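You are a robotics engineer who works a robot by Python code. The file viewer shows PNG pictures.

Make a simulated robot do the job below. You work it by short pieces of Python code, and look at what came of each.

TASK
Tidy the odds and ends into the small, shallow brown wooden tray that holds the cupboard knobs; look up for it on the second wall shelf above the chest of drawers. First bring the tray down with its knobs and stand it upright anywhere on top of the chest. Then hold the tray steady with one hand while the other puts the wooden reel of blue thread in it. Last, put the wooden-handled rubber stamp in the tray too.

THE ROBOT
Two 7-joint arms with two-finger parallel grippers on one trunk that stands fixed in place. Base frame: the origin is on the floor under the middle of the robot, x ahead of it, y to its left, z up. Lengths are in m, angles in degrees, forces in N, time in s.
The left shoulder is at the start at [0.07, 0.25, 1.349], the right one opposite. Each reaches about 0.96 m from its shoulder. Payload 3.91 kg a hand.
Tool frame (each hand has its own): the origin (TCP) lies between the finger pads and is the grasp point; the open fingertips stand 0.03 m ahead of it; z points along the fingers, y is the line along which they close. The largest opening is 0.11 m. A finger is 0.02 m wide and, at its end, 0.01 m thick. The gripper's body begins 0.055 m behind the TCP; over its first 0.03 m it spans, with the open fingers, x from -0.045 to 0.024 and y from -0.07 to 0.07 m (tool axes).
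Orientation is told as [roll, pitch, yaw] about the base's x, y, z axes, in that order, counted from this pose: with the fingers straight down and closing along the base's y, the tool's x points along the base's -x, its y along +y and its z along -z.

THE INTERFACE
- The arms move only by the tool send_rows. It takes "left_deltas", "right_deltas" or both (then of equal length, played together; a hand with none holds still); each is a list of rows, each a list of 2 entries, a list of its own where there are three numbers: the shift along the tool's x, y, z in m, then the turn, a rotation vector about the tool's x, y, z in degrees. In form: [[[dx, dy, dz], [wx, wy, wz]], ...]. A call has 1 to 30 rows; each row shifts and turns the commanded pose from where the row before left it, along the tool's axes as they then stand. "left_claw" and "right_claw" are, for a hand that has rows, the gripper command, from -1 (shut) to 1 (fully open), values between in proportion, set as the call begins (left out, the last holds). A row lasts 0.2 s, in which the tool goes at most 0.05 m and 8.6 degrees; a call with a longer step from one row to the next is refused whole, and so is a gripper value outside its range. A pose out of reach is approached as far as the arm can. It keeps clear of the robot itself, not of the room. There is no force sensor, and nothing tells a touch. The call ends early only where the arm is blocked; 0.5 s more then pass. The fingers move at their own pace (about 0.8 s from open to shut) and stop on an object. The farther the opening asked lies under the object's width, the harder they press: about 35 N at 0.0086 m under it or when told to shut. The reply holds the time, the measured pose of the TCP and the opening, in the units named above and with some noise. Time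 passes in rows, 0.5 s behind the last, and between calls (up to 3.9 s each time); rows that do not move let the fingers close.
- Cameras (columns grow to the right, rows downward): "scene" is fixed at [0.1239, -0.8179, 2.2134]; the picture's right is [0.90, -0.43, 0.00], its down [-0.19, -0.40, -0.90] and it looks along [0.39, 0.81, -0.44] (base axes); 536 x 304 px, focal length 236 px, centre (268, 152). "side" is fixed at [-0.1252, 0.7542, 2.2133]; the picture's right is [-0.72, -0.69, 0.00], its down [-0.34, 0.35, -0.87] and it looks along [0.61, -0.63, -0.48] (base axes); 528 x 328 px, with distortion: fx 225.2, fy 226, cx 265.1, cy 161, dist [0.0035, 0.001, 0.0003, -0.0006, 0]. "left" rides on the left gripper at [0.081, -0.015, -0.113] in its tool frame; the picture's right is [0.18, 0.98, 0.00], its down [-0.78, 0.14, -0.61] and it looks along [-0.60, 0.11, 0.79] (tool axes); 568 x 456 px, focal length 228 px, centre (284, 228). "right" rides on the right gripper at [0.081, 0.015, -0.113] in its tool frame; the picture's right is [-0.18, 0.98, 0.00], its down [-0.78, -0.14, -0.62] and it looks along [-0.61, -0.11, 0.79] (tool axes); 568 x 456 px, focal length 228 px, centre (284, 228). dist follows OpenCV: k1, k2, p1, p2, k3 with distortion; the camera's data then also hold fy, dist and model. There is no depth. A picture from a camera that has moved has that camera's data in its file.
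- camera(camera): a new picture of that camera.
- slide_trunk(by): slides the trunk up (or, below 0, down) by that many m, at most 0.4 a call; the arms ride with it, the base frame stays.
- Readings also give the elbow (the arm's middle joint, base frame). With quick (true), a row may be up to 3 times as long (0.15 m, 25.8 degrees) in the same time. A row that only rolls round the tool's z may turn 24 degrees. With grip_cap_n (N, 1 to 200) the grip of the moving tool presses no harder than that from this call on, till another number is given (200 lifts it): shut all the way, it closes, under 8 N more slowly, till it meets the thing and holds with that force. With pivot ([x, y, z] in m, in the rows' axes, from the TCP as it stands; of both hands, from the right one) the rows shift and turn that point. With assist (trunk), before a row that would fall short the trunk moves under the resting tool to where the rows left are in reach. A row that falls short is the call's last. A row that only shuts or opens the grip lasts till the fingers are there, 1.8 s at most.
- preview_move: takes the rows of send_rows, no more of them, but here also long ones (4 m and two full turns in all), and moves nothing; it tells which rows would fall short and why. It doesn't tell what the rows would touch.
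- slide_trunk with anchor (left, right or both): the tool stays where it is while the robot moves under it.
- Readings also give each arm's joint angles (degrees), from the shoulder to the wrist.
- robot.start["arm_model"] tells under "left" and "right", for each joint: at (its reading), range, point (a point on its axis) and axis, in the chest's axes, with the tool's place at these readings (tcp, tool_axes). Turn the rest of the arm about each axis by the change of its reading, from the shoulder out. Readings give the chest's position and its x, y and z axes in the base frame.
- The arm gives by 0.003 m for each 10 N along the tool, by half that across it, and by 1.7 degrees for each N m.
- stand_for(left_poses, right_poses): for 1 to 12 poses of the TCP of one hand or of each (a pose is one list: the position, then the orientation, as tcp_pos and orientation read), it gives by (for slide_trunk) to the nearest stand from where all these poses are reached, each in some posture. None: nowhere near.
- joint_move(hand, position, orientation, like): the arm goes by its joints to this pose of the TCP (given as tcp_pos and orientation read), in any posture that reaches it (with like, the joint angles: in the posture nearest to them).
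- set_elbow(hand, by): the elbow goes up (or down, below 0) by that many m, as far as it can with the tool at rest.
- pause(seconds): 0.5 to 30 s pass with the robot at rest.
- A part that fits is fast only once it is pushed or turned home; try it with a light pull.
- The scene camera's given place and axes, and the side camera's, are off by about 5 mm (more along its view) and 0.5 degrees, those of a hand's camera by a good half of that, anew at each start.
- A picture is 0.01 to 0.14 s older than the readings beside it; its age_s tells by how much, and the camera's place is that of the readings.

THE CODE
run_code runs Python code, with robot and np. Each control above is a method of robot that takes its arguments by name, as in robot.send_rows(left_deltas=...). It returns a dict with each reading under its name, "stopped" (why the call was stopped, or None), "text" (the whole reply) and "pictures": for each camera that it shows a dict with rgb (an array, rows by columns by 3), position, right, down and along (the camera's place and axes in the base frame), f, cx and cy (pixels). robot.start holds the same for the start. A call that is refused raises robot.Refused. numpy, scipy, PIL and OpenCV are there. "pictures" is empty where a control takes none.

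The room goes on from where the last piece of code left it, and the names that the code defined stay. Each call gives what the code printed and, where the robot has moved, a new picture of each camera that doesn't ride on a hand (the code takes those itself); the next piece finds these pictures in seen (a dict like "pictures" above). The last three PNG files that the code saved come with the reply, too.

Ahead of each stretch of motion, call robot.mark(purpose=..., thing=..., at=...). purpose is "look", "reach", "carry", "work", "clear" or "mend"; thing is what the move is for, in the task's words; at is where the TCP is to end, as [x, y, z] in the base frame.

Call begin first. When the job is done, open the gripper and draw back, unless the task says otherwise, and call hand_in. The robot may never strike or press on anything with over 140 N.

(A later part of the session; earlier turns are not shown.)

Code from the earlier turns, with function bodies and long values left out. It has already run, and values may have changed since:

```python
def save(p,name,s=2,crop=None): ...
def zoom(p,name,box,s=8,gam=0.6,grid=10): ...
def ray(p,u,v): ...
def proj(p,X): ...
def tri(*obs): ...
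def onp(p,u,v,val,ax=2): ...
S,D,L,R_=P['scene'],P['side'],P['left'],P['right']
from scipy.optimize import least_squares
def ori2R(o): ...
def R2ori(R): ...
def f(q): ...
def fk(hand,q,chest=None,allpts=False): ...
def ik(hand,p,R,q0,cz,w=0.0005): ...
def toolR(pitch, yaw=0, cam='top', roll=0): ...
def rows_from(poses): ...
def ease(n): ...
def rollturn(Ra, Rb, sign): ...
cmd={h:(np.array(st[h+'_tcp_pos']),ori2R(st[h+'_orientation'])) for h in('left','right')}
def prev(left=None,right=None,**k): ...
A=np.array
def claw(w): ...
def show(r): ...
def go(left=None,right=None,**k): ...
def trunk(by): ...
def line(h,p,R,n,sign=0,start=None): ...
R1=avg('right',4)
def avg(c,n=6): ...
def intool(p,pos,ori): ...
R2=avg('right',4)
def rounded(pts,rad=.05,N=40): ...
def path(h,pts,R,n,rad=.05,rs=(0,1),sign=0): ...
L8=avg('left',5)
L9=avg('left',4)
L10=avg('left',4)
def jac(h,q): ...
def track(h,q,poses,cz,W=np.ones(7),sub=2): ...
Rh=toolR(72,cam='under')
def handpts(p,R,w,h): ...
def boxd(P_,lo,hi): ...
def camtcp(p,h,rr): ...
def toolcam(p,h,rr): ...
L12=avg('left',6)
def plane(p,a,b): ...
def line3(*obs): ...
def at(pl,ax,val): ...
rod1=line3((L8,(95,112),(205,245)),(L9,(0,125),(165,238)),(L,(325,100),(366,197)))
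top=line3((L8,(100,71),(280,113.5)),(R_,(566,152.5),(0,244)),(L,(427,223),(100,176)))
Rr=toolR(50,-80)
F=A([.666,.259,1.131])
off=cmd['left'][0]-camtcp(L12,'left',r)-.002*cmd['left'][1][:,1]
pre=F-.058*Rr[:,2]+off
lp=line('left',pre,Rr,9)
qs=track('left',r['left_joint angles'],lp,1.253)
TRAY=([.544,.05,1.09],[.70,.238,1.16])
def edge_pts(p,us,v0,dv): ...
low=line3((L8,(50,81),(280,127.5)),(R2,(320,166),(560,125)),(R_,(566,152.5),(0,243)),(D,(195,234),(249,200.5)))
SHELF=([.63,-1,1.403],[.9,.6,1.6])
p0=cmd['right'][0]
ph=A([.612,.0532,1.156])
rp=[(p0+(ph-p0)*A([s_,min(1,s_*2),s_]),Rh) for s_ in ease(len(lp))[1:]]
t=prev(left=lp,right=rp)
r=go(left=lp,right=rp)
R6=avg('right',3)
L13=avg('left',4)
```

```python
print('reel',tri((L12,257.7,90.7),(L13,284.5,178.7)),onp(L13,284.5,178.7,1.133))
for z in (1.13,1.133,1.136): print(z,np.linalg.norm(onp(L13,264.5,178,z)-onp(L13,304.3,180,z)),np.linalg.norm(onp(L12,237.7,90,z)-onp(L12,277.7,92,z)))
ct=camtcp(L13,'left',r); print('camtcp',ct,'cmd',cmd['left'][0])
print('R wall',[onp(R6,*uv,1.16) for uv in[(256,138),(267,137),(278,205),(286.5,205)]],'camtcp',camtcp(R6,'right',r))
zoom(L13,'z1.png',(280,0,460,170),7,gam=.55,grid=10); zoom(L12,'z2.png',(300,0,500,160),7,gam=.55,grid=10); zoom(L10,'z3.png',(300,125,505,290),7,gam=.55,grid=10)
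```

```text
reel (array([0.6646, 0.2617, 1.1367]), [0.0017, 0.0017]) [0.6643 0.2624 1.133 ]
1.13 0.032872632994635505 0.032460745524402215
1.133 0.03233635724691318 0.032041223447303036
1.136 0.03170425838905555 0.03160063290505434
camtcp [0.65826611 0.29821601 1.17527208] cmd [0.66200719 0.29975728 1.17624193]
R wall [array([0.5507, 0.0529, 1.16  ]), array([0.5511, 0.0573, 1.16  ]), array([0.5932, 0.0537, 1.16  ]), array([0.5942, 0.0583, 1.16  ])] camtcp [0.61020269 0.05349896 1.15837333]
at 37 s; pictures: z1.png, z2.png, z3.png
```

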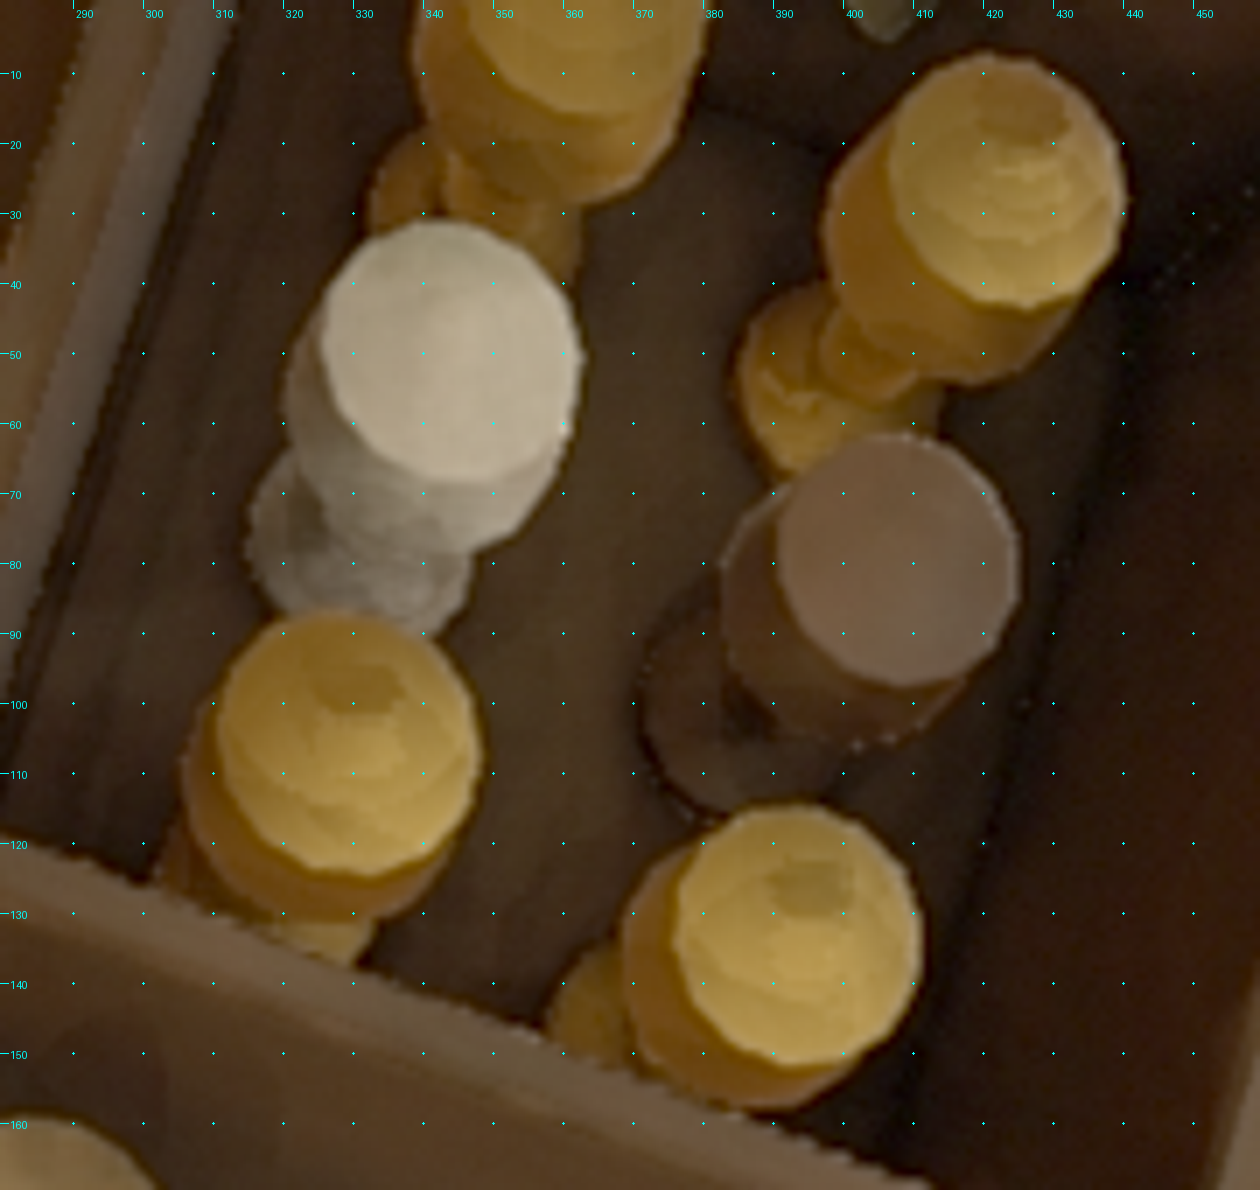

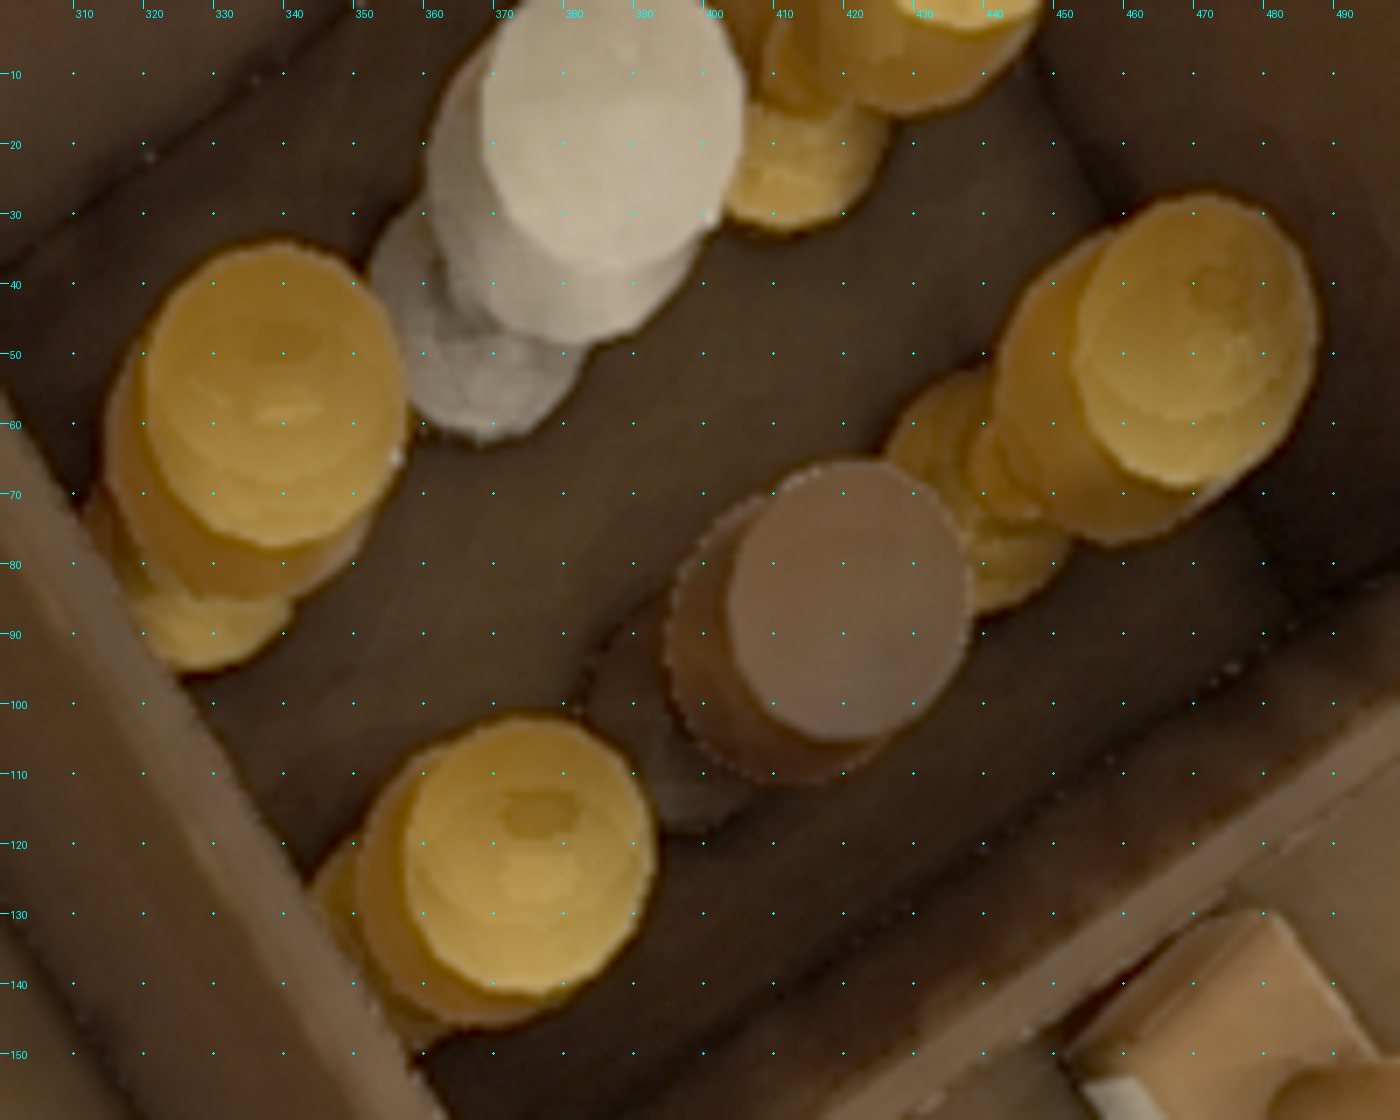

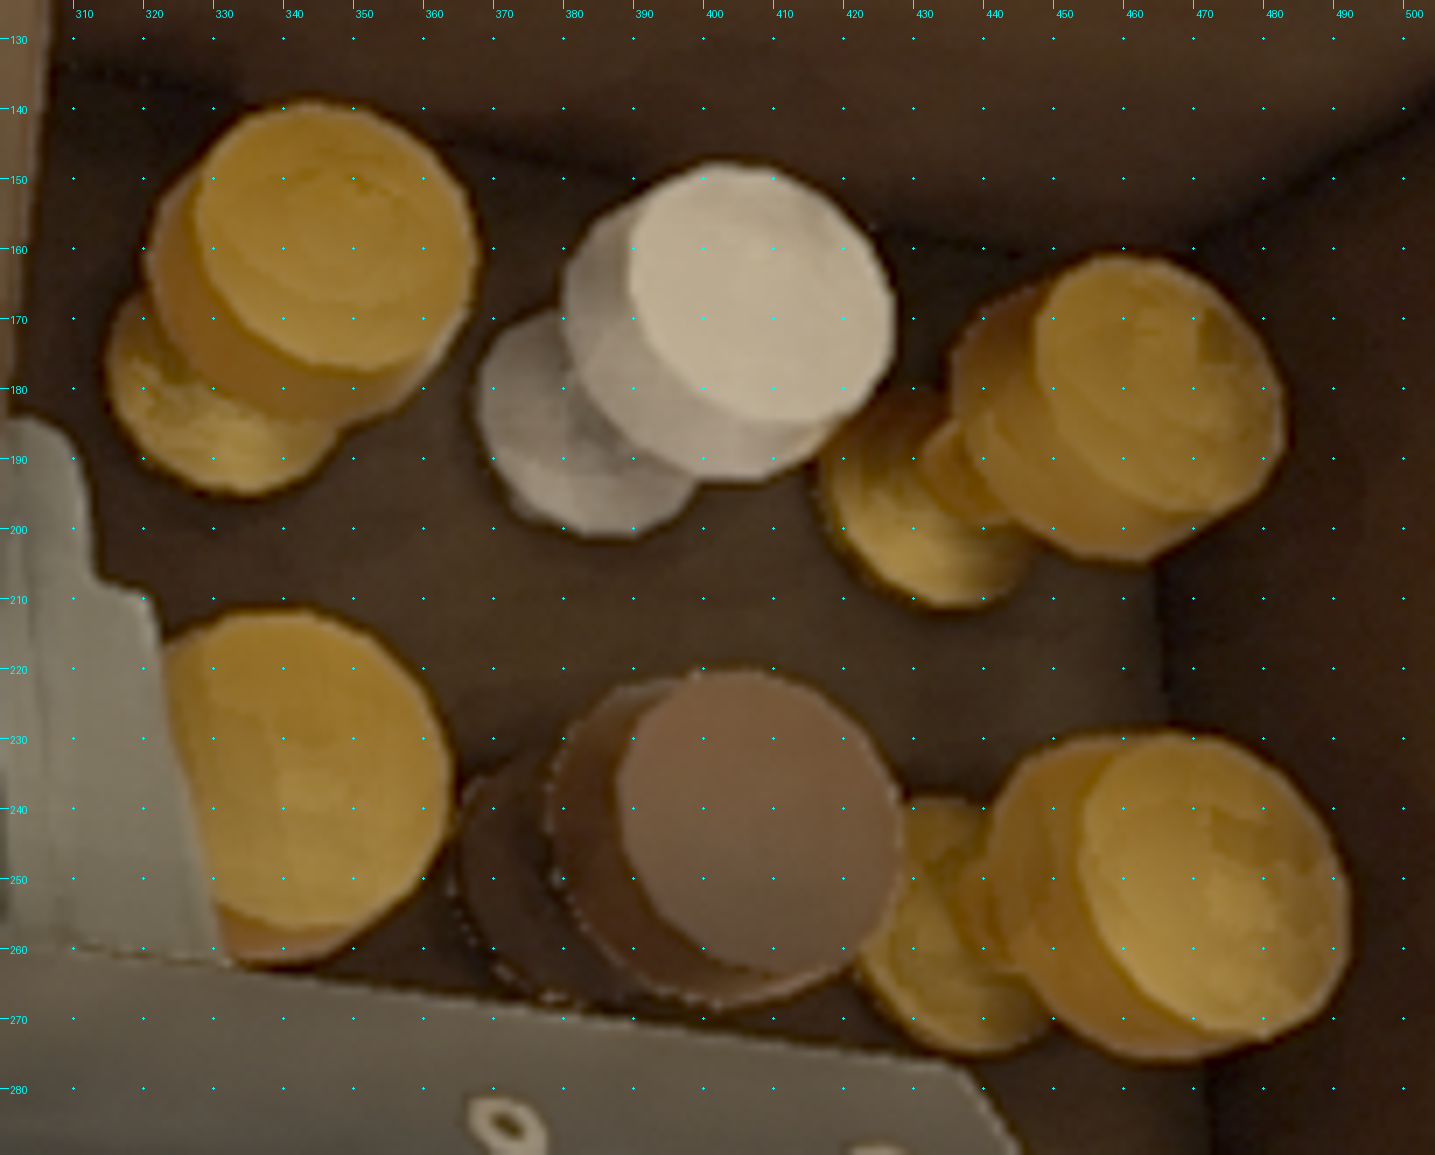

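```python
K={'FL':[(L10,347.5,158),(L12,339,56),(L13,329.5,105.5)],'FM':[(L10,408.3,166.2),(L12,387,17),(L13,344,49.5)],'NL':[(L10,342,234.5),(L12,375,121.5),(L13,393.5,133)],'NM':[(L10,408.3,241.7),(L12,421.3,85),(L13,407.7,79.2)],'NR':[(L10,473.3,251),(L12,470.5,48),(L13,423.3,25)],'FR':[(L10,465.2,179.5)]}
for k,o in K.items():
    print(k,tri(*o) if len(o)>1 else '',[onp(*q,1.133)[:2] for q in o])
def circ(p,uvs,z):
    pts=A([onp(p,*uv,z)[:2] for uv in uvs]); s=least_squares(lambda q:np.linalg.norm(pts-q[:2],axis=1)-q[2],[*pts.mean(0),.015]); return s.x.round(4)
print('white top',circ(L10,[(389.3,163),(404,147.7),(421,155),(427.3,170),(413,184.7),(396,178)],1.133))
for z in (1.126,1.123,1.12): print(z,'white head',circ(L10,[(379.5,170),(383,158),(385,183),(395,191),(405,193.3),(416,189)],z),'brown head',circ(L10,[(377.5,241),(383,227),(382,255),(391,264.5),(402,268.5),(414,265)],z))
for z in (1.097,1.1): print(z,'base',circ(L10,[(367.3,182),(372,172),(372,195),(386,201.5),(398,195)],z))
```

```text
FL (array([0.6485, 0.1923, 1.1374]), [0.0005, 0.0014, 0.0018]) [array([0.6515, 0.1899]), array([0.6505, 0.1883]), array([0.6474, 0.1914])]
FM (array([0.6508, 0.1435, 1.1376]), [0.0004, 0.0009, 0.0013]) [array([0.6542, 0.1395]), array([0.6526, 0.1385]), array([0.65  , 0.1408])]
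NL (array([0.5898, 0.1944, 1.1377]), [0.0006, 0.0015, 0.0019]) [array([0.591 , 0.1919]), array([0.5906, 0.1903]), array([0.5873, 0.1934])]
NM (array([0.5914, 0.1464, 1.1385]), [0.0004, 0.0016, 0.0015]) [array([0.5927, 0.1423]), array([0.5921, 0.14  ]), array([0.5887, 0.1432])]
NR (array([0.5917, 0.0954, 1.1383]), [0.0005, 0.0016, 0.0012]) [array([0.5928, 0.0899]), array([0.5925, 0.0877]), array([0.589 , 0.0905])]
FR  [array([0.6517, 0.0895])]
white top [0.6546 0.1394 0.0164]
1.126 white head [0.6522 0.1415 0.0183] brown head [0.5919 0.1439 0.0177]
1.123 white head [0.6543 0.1394 0.0187] brown head [0.5928 0.1418 0.018 ]
1.12 white head [0.6562 0.1372 0.019 ] brown head [0.5935 0.1397 0.0183]
1.097 base [0.6549 0.1386 0.0164]
1.1 base [0.6531 0.1405 0.0161]
at 37 s; pictures: none, as the robot has not moved
```

```python
F=onp(L13,284.5,178.7,1.135)-[0,0,.0025]
offL=cmd['left'][0]-ct
gr=F-.0235*Rr[:,2]+.003*Rr[:,0]-.002*Rr[:,1]+offL; print(gr, gr-cmd['left'][0])
lp=line('left',gr,Rr,5)
robot.mark(purpose='reach',thing='wooden reel of blue thread (right hand steadies the tray)',at=[float(x) for x in gr])
r=go(left=lp,right=[cmd['right']]*len(lp),right_claw=-1)
L14=avg('left',3); zoom(L14,'z1.png',(200,120,380,280),6,gam=.6,grid=10)
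print('reel in tool',)
Lt14=toolcam(L14,'left',r)
R7=avg('right',3); zoom(R7,'z2.png',(100,0,568,340),2,gam=.6,grid=20)
```

```text
[0.66788672 0.27750137 1.15340026] [ 0.00587953 -0.02225591 -0.02284167]
{'stopped': None, 'time': 38.3, 'left_tcp_pos': [0.6652, 0.2757, 1.153], 'left_orientation': [0.4, 40.0, 100.2], 'left_width': 0.0478, 'left_joint angles': [104.0, 54.7, -103.5, 86.2, -49.0, 64.1, -57.7], 'left_elbow': [0.3131, 0.5639, 1.3099], 'right_tcp_pos': [0.6106, 0.0536, 1.1572], 'right_orientation': [0.0, -18.2, 0.0], 'right_width': 0.0076, 'right_joint angles': [113.8, 9.3, -106.7, 90.6, -84.7, 74.2, -100.2], 'right_elbow': [0.4353, -0.2955, 1.4088], "left joints allow a turn about the tool's z of": [120.0, -250.0], "right joints allow a turn about the tool's z of": [290.0, -70.0], 'trunk travel left (down, up)': [-0.689, 0.251], 'chest position': [0.0061, 0.0024, 1.2522]}
reel in tool
at 38 s; pictures: scene, side, z1.png, z2.png
```

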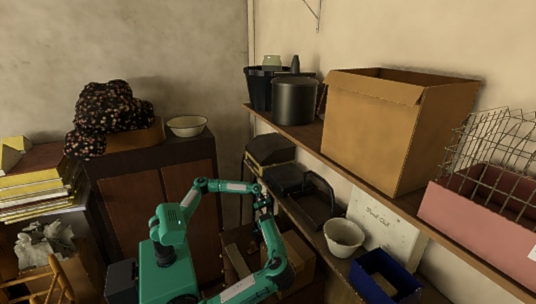

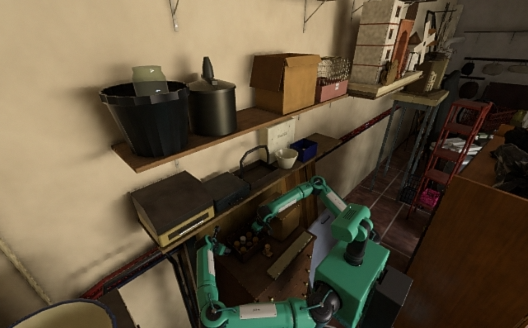

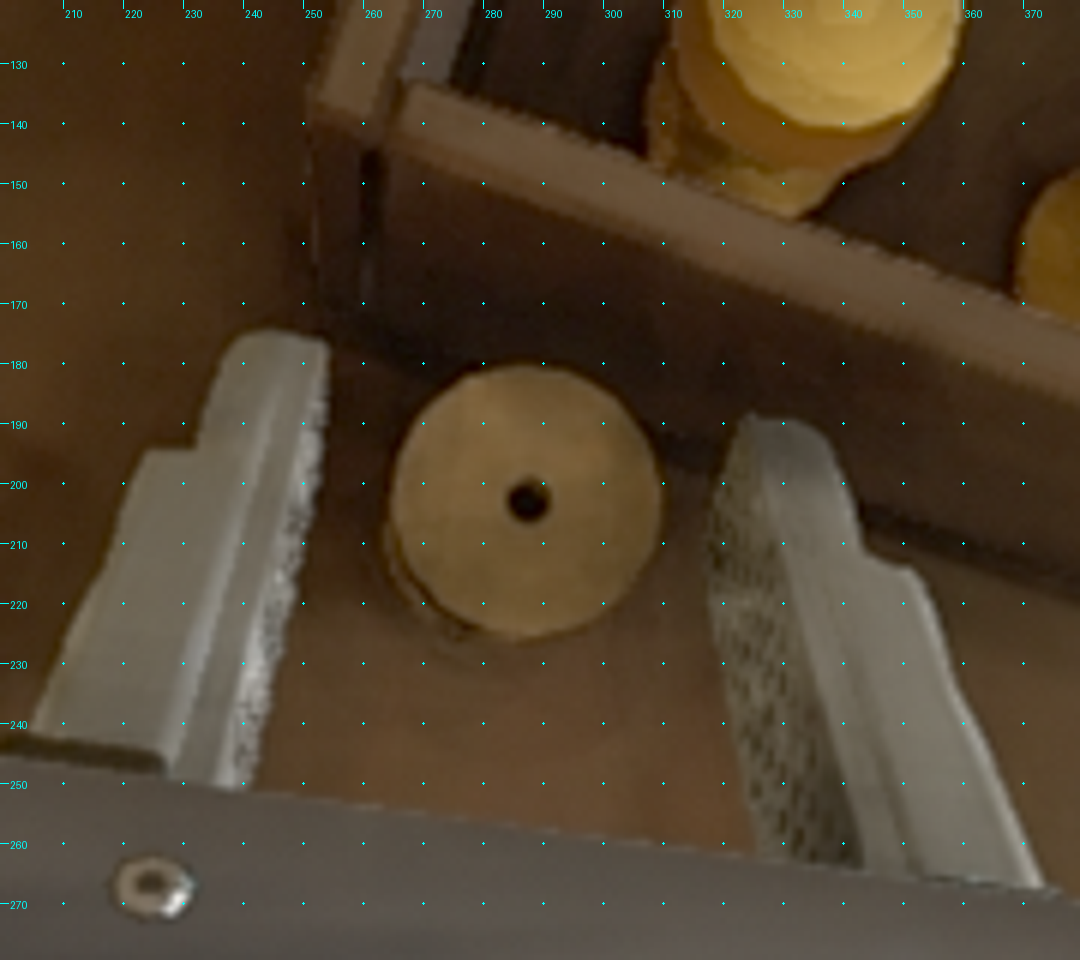

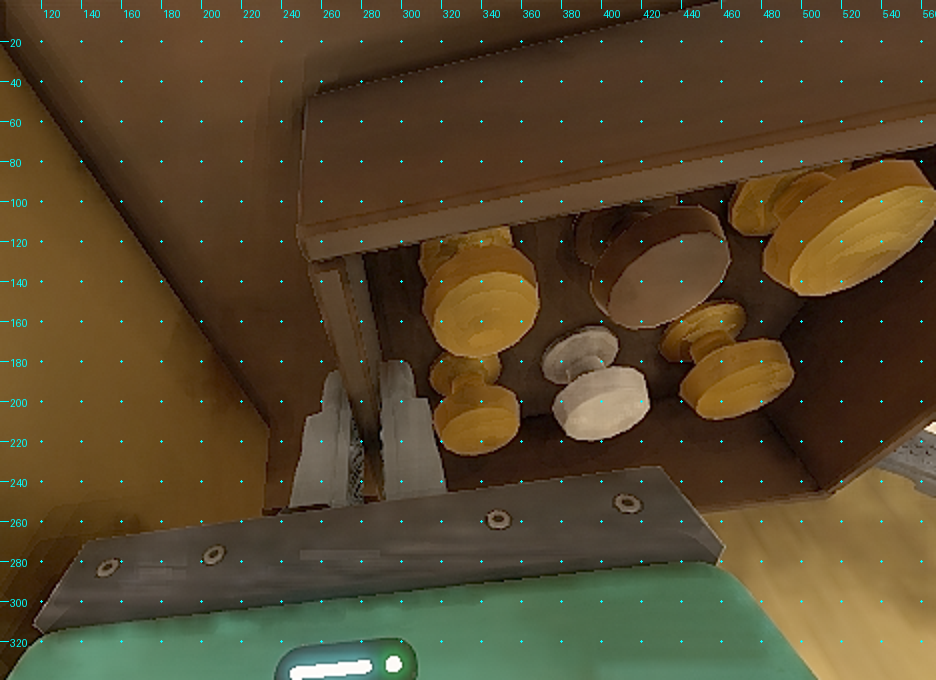

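```python
X,e=tri((L12,257.7,90.7),(L13,284.5,178.7),(L14,287.5,203)); print(X,e)
ct=camtcp(L14,'left',r); Rn=ori2R(r['left_orientation'])
for z in (1.132,1.135,1.138):
    Xz=onp(L14,287.5,203,z); print(z,'top centre in tool',(Rn.T@(Xz-ct)).round(4),'dia',np.linalg.norm(onp(L14,264.7,202,z)-onp(L14,310,203,z)).round(4))
print('pad corners',onp(Lt14,323.5,188.5,.0259,1),onp(Lt14,317,206,.0259,1),onp(Lt14,326,261,.0259,1))
r=go(left=[cmd['left']],left_claw=-1,grip_cap_n=15)
L15=avg('left',3); zoom(L15,'z1.png',(200,120,380,280),6,gam=.6,grid=10)
```

```text
[0.6649 0.2618 1.136 ] [0.002, 0.0015, 0.0007]
1.132 top centre in tool [-0.0021  0.0027  0.0244] dia 0.0323
1.135 top centre in tool [-0.0005  0.0024  0.0218] dia 0.0316
1.138 top centre in tool [0.001  0.002  0.0192] dia 0.0311
pad corners [0.011  0.0259 0.0294] [-0.0052  0.0259  0.0316] [-0.0088  0.0259 -0.0214]
{'stopped': None, 'time': 39.8, 'left_tcp_pos': [0.6652, 0.2756, 1.1532], 'left_orientation': [0.1, 40.2, 100.1], 'left_width': 0.0287, 'left_joint angles': [103.8, 54.8, -103.3, 86.3, -49.0, 63.9, -57.8], 'left_elbow': [0.309, 0.5638, 1.3078], 'right_tcp_pos': [0.6103, 0.0536, 1.1571], 'right_orientation': [0.1, -18.2, -0.1], 'right_width': 0.0076, 'right_joint angles': [113.8, 9.3, -106.7, 90.7, -84.7, 74.2, -100.1], 'right_elbow': [0.4353, -0.2955, 1.4088], "left joints allow a turn about the tool's z of": [120.0, -250.0], 'trunk travel left (down, up)': [-0.689, 0.251], 'chest position': [0.0058, 0.0025, 1.2522]}
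at 40 s; pictures: scene, side, z1.png
```

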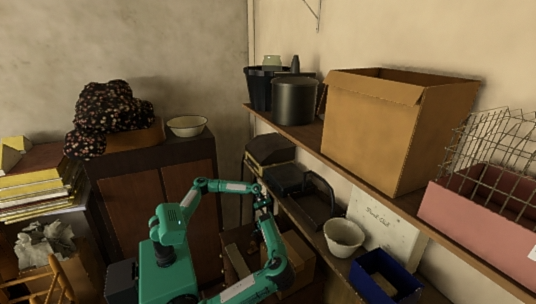

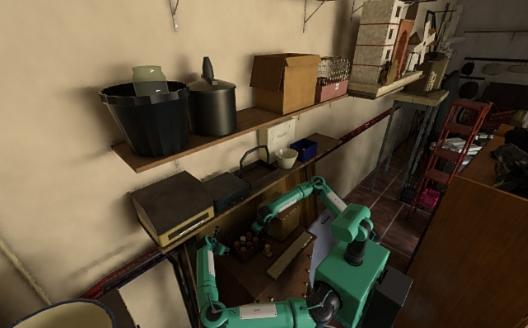

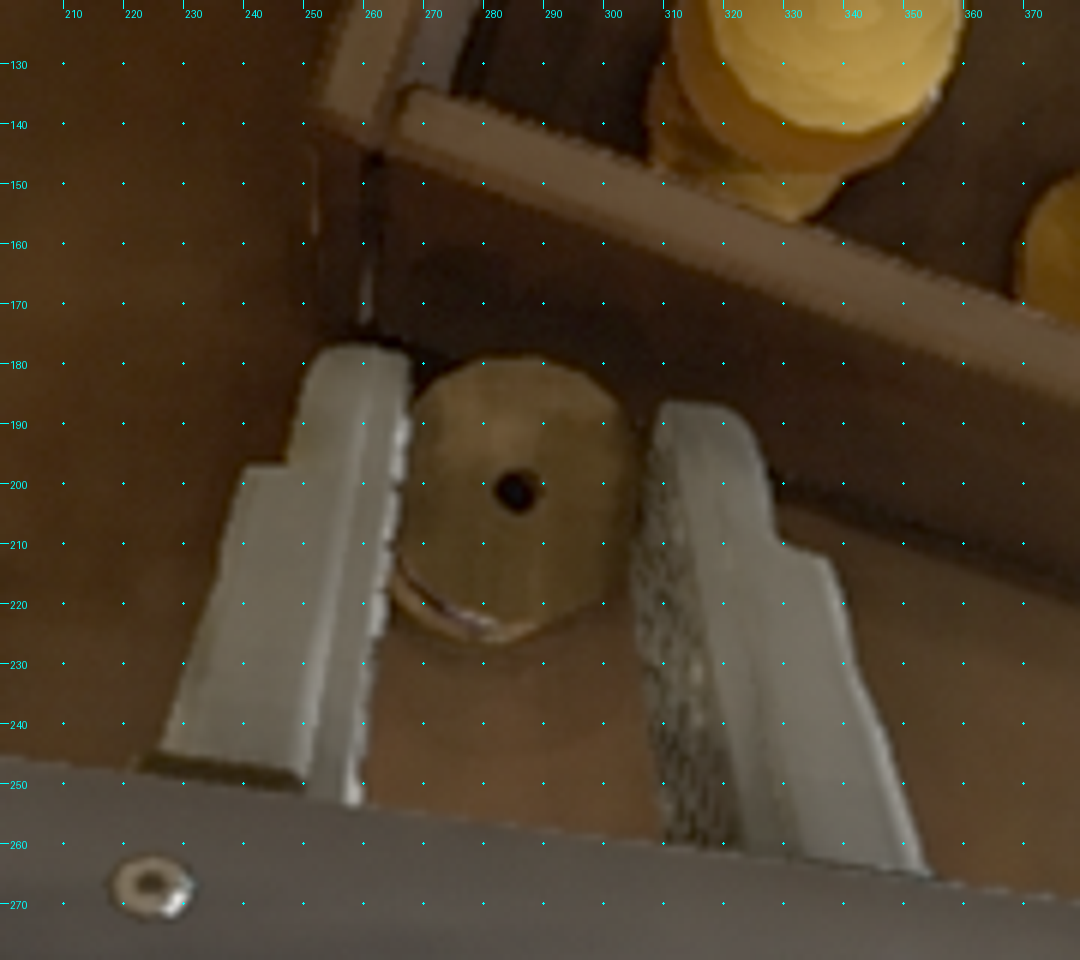

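```python
cT=A([-.0005,.001,.0218]); offL=cmd['left'][0]-camtcp(L15,'left',r); print(offL)
top0=cmd['left'][0]-offL+Rr@cT; Rp=toolR(50,-60)
f_,ln=rounded([top0,top0+[-.004,.008,.016],(.598,.277,1.18),(.594,.268,1.221),(.598,.196,1.221),(.6195,.169,1.197)],[.012,.025,.02,.02])
g=rollturn(Rr,Rp,0); lp=[]
for s_ in ease(13)[1:]:
    R=g(min(1,s_/.7)); lp.append((f_(s_)-R@cT+offL,R))
qs=track('left',r['left_joint angles'],lp,1.253)
for (p,R),q in zip(lp,qs):
    pts=fk('left',q,[.004,0,1.253],True)[2]; fa=np.linspace(pts[3],pts[5],20); hp=handpts(p-offL,R,.032,'left'); tp=p-offL+R@cT
    reel=A([tp+[.016*np.cos(a),.016*np.sin(a),dz] for a in np.arange(0,6.28,.5) for dz in(0,-.045)])
    print(tp.round(3),q.round(0),'shelf',round(boxd(hp,*SHELF),3),round(boxd(fa,*SHELF)-.045,3),'reel-wall',round(boxd(reel,[.544,.228,1.09],[.70,.238,1.16]),3))
t=prev(left=lp); print(t); assert t.startswith('every')
robot.mark(purpose='carry',thing='wooden reel of blue thread into the tray (right hand steadies it)',at=[.61,.181,1.172])
r=go(left=lp)
L16=avg('left',4); zoom(L16,'z1.png',(170,80,420,300),5,gam=.55,grid=10)
R8=avg('right',4); zoom(R8,'z2.png',(230,40,568,300),4,gam=.6,grid=20)
```

```text
[0.00261022 0.00184741 0.00167116]
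[0.665 0.265 1.141] [ 104.   55. -103.   85.  -49.   65.  -58.] shelf 0.064 0.053 reel-wall 0.011
[0.657 0.27  1.153] [ 106.   56. -104.   87.  -50.   64.  -55.] shelf 0.052 0.041 reel-wall 0.017
[0.638 0.273 1.162] [ 108.   59. -104.   92.  -52.   63.  -50.] shelf 0.043 0.035 reel-wall 0.019
[0.62  0.275 1.17 ] [ 110.   62. -105.   97.  -54.   62.  -45.] shelf 0.034 0.038 reel-wall 0.021
[0.603 0.275 1.183] [ 113.   64. -105.  101.  -55.   61.  -40.] shelf 0.022 0.044 reel-wall 0.022
[0.596 0.272 1.201] [ 115.   65. -105.  103.  -57.   61.  -35.] shelf 0.01 0.046 reel-wall 0.019
[0.595 0.261 1.218] [ 117.   64. -105.  104.  -58.   61.  -29.] shelf 0.013 0.047 reel-wall 0.015
[0.595 0.241 1.221] [ 118.   62. -106.  106.  -60.   58.  -23.] shelf 0.014 0.051 reel-wall 0.016
[0.597 0.22  1.221] [ 119.   61. -107.  107.  -63.   56.  -18.] shelf 0.014 0.054 reel-wall 0.016
[0.6   0.2   1.219] [ 118.   58. -107.  107.  -64.   54.  -15.] shelf 0.011 0.052 reel-wall 0.018
[0.608 0.184 1.21 ] [ 117.   56. -107.  107.  -65.   52.  -14.] shelf 0.003 0.046 reel-wall 0.029
[0.616 0.173 1.201] [ 116.   54. -108.  106.  -65.   51.  -14.] shelf 0.004 0.042 reel-wall 0.039
[0.62  0.169 1.197] [ 116.   53. -108.  105.  -66.   50.  -14.] shelf 0.007 0.041 reel-wall 0.043
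every row is in reach
{'stopped': None, 'time': 42.9, 'left_tcp_pos': [0.6136, 0.1814, 1.2147], 'left_orientation': [0.2, 40.0, 120.1], 'left_width': 0.0287, 'left_joint angles': [117.1, 53.5, -108.2, 106.9, -66.1, 49.8, -12.2], 'left_elbow': [0.2961, 0.5599, 1.3621], 'right_tcp_pos': [0.6103, 0.0534, 1.1571], 'right_orientation': [0.0, -18.3, 0.0], 'right_width': 0.0076, 'right_joint angles': [113.8, 9.3, -106.7, 90.7, -84.8, 74.2, -100.1], 'right_elbow': [0.4364, -0.2951, 1.4062], "left joints allow a turn about the tool's z of": [160.0, -210.0], 'trunk travel left (down, up)': [-0.689, 0.251], 'chest position': [0.0056, 0.002, 1.2518]}
at 43 s; pictures: scene, side, z1.png, z2.png
```

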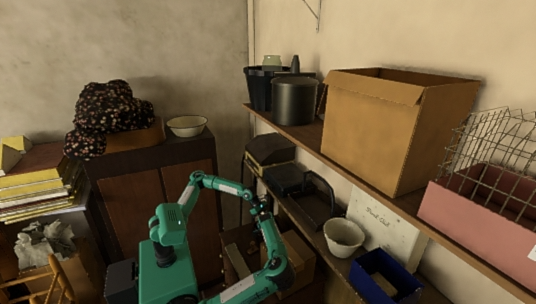

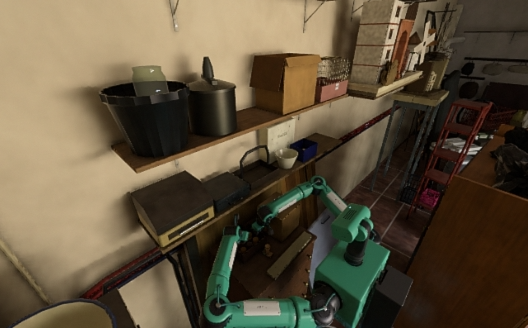

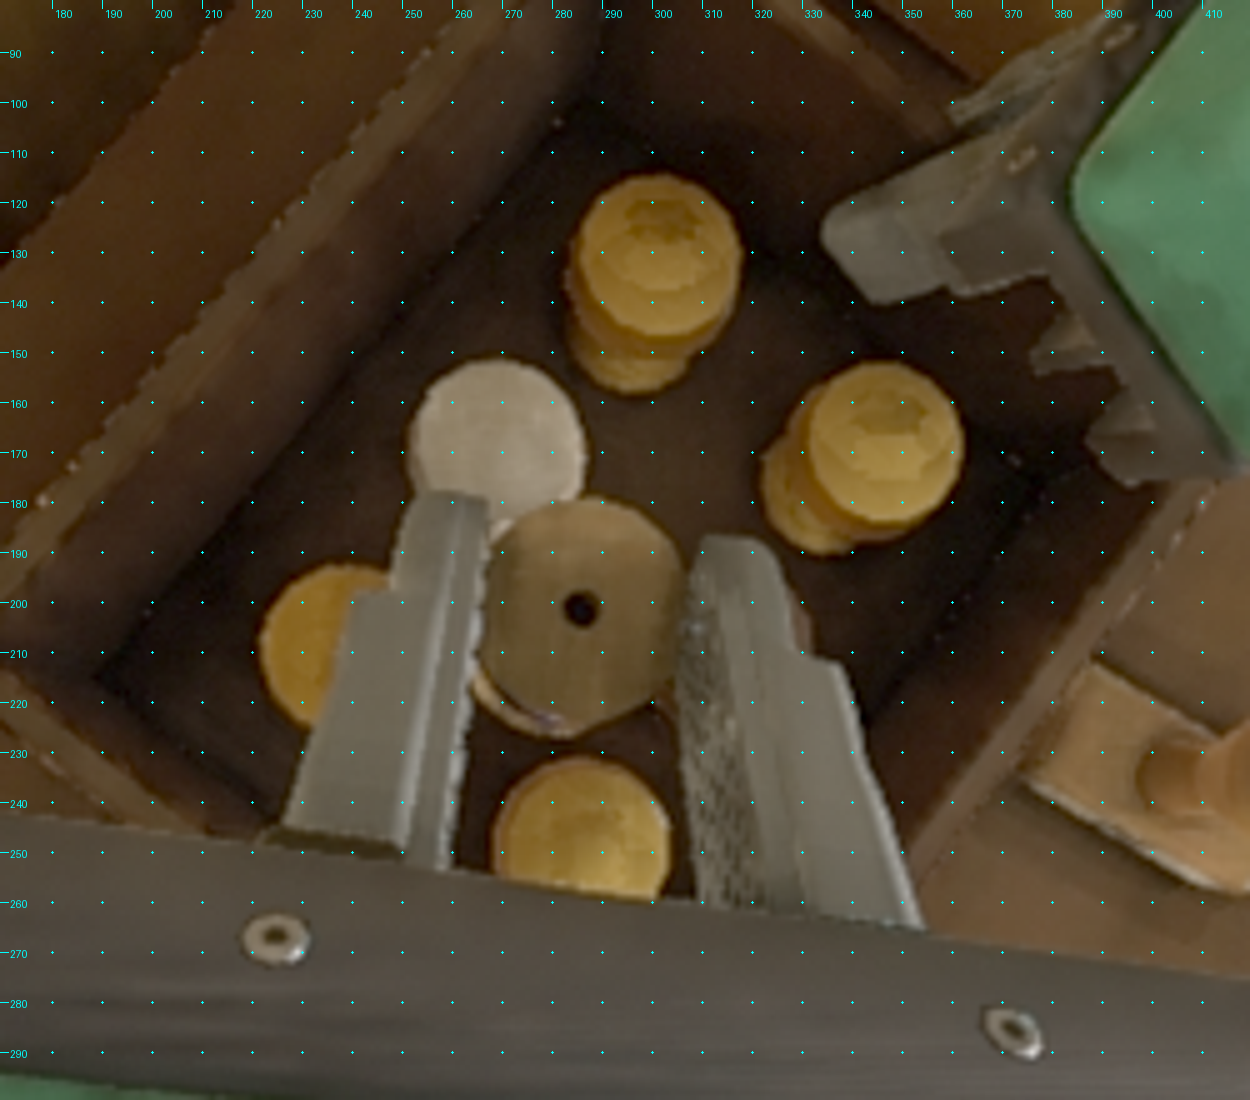

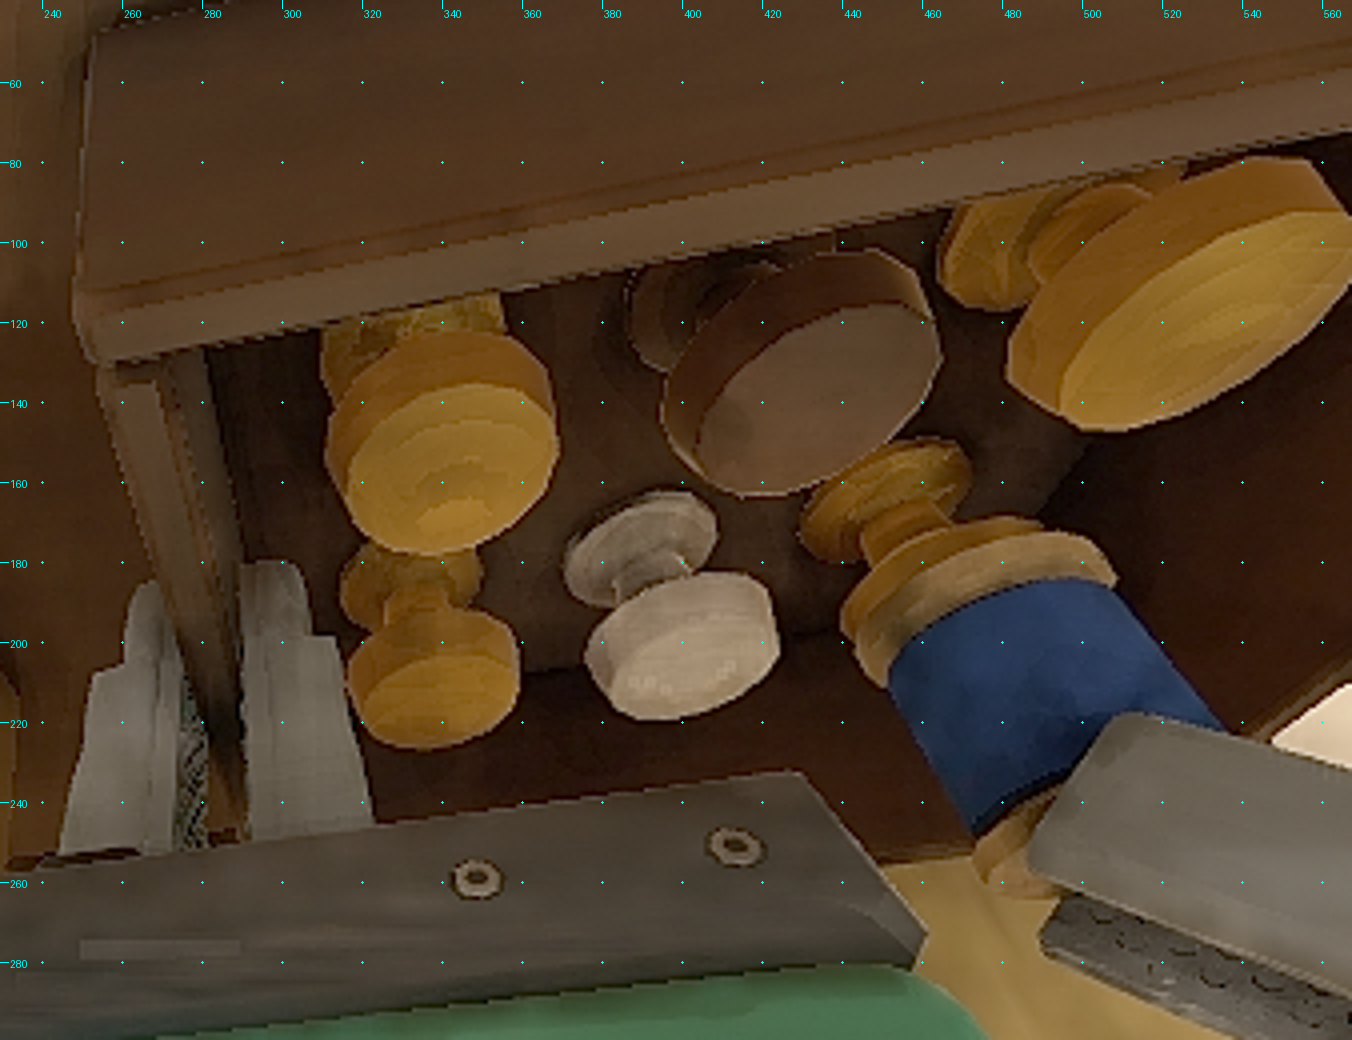

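```python
ct=camtcp(L16,'left',r); Rn=ori2R(r['left_orientation']); print(ct,cmd['left'][0])
kk={n:onp(L16,*uv,1.1375) for n,uv in dict(FM=(269,168.5),FR=(301.5,130.5),NR=(346.5,168),NL=(286.5,248),FL=(239,209)).items()}
print(kk)
print('knob z',tri((L16,346.5,168),(L13,423.3,25),(L10,473.3,251)),tri((L16,269,168.5),(L13,344,49.5),(L10,408.3,166.2)))
zt=(ct+Rn@cT)[2]; top=onp(L16,285.7,201.3,zt); print('reel top',top)
pts=A([onp(L16,*uv,zt-.041)[:2] for uv in[(264,214),(268,221),(274,225.3),(281,227)]])
s=least_squares(lambda q:np.linalg.norm(pts-q,axis=1)-.016,top[:2]); print('reel bottom',s.x,s.fun.round(4))
cen=(kk['FM']+kk['NL'])/2; print('centre',cen,[np.linalg.norm((kk[n]-cen)[:2]).round(4) for n in('FM','NL','FL')])
print('lowest finger corner z',(ct+Rn@A([-.01,0,.03]))[2])
print('floor',onp(L16,188.5,215.5,1.097),onp(L16,188.5,215.5,1.1),onp(L16,188.5,215.5,1.103))
zoom(L16,'z1.png',(350,170,520,280),8,gam=.6,grid=10)
```

```text
[0.61417315 0.17985109 1.21441182] [0.61616137 0.18315111 1.21569232]
{'FM': array([0.6515, 0.1409, 1.1375]), 'FR': array([0.6501, 0.0913, 1.1375]), 'NR': array([0.5928, 0.0913, 1.1375]), 'NL': array([0.5918, 0.1903, 1.1375]), 'FL': array([0.6496, 0.1889, 1.1375])}
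knob z (array([0.5915, 0.0916, 1.135 ]), [0.0017, 0.002, 0.0008]) (array([0.6513, 0.1416, 1.1356]), [0.0012, 0.0016, 0.0009])
reel top [0.6204 0.167  1.1974]
reel bottom [0.61879135 0.1665373 ] [ 0. -0. -0.  0.]
centre [0.62165 0.1656  1.1375 ] [np.float64(0.0387), np.float64(0.0387), np.float64(0.0364)]
lowest finger corner z 1.1850027494460034
floor [0.6923 0.2265 1.097 ] [0.6915 0.2261 1.1   ] [0.6907 0.2258 1.103 ]
at 43 s; pictures: z1.png
```

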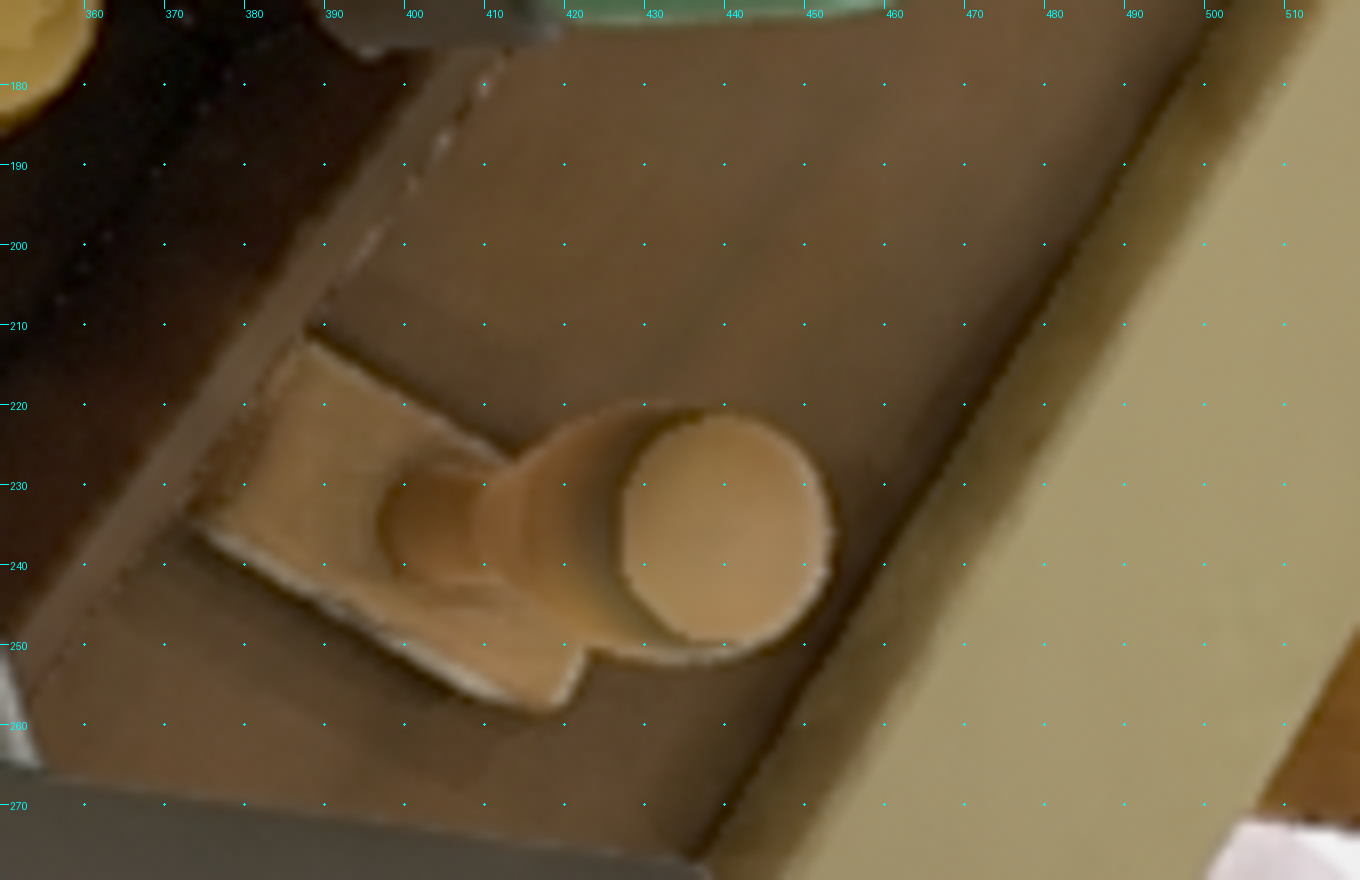

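```python
p0=cmd['left'][0]; d=A([.0015,-.001,-.047])
lp=[(p0+d*A([min(1,3*s_),min(1,3*s_),s_]),Rp) for s_ in ease(6)[1:]]
r=go(left=lp)
R9=avg('right',3); L17=avg('left',3)
zoom(R9,'z1.png',(230,40,568,300),4,gam=.6,grid=20); zoom(L17,'z2.png',(170,80,420,300),4,gam=.55,grid=10)
print(camtcp(L17,'left',r))
```

```text
{'stopped': None, 'time': 44.4, 'left_tcp_pos': [0.6147, 0.1804, 1.168], 'left_orientation': [0.2, 40.1, 120.0], 'left_width': 0.0287, 'left_joint angles': [113.3, 53.7, -110.6, 108.3, -69.8, 44.9, -12.1], 'left_elbow': [0.3055, 0.5575, 1.3477], 'right_tcp_pos': [0.6102, 0.0534, 1.1571], 'right_orientation': [0.0, -18.3, 0.0], 'right_width': 0.0076, 'right_joint angles': [113.7, 9.3, -106.8, 90.8, -84.9, 74.0, -100.0], 'right_elbow': [0.437, -0.2976, 1.4069], "left joints allow a turn about the tool's z of": [160.0, -210.0], 'trunk travel left (down, up)': [-0.689, 0.251], 'chest position': [0.005, 0.0027, 1.2539]}
[0.61506468 0.18015567 1.16823045]
at 44 s; pictures: scene, side, z1.png, z2.png
```

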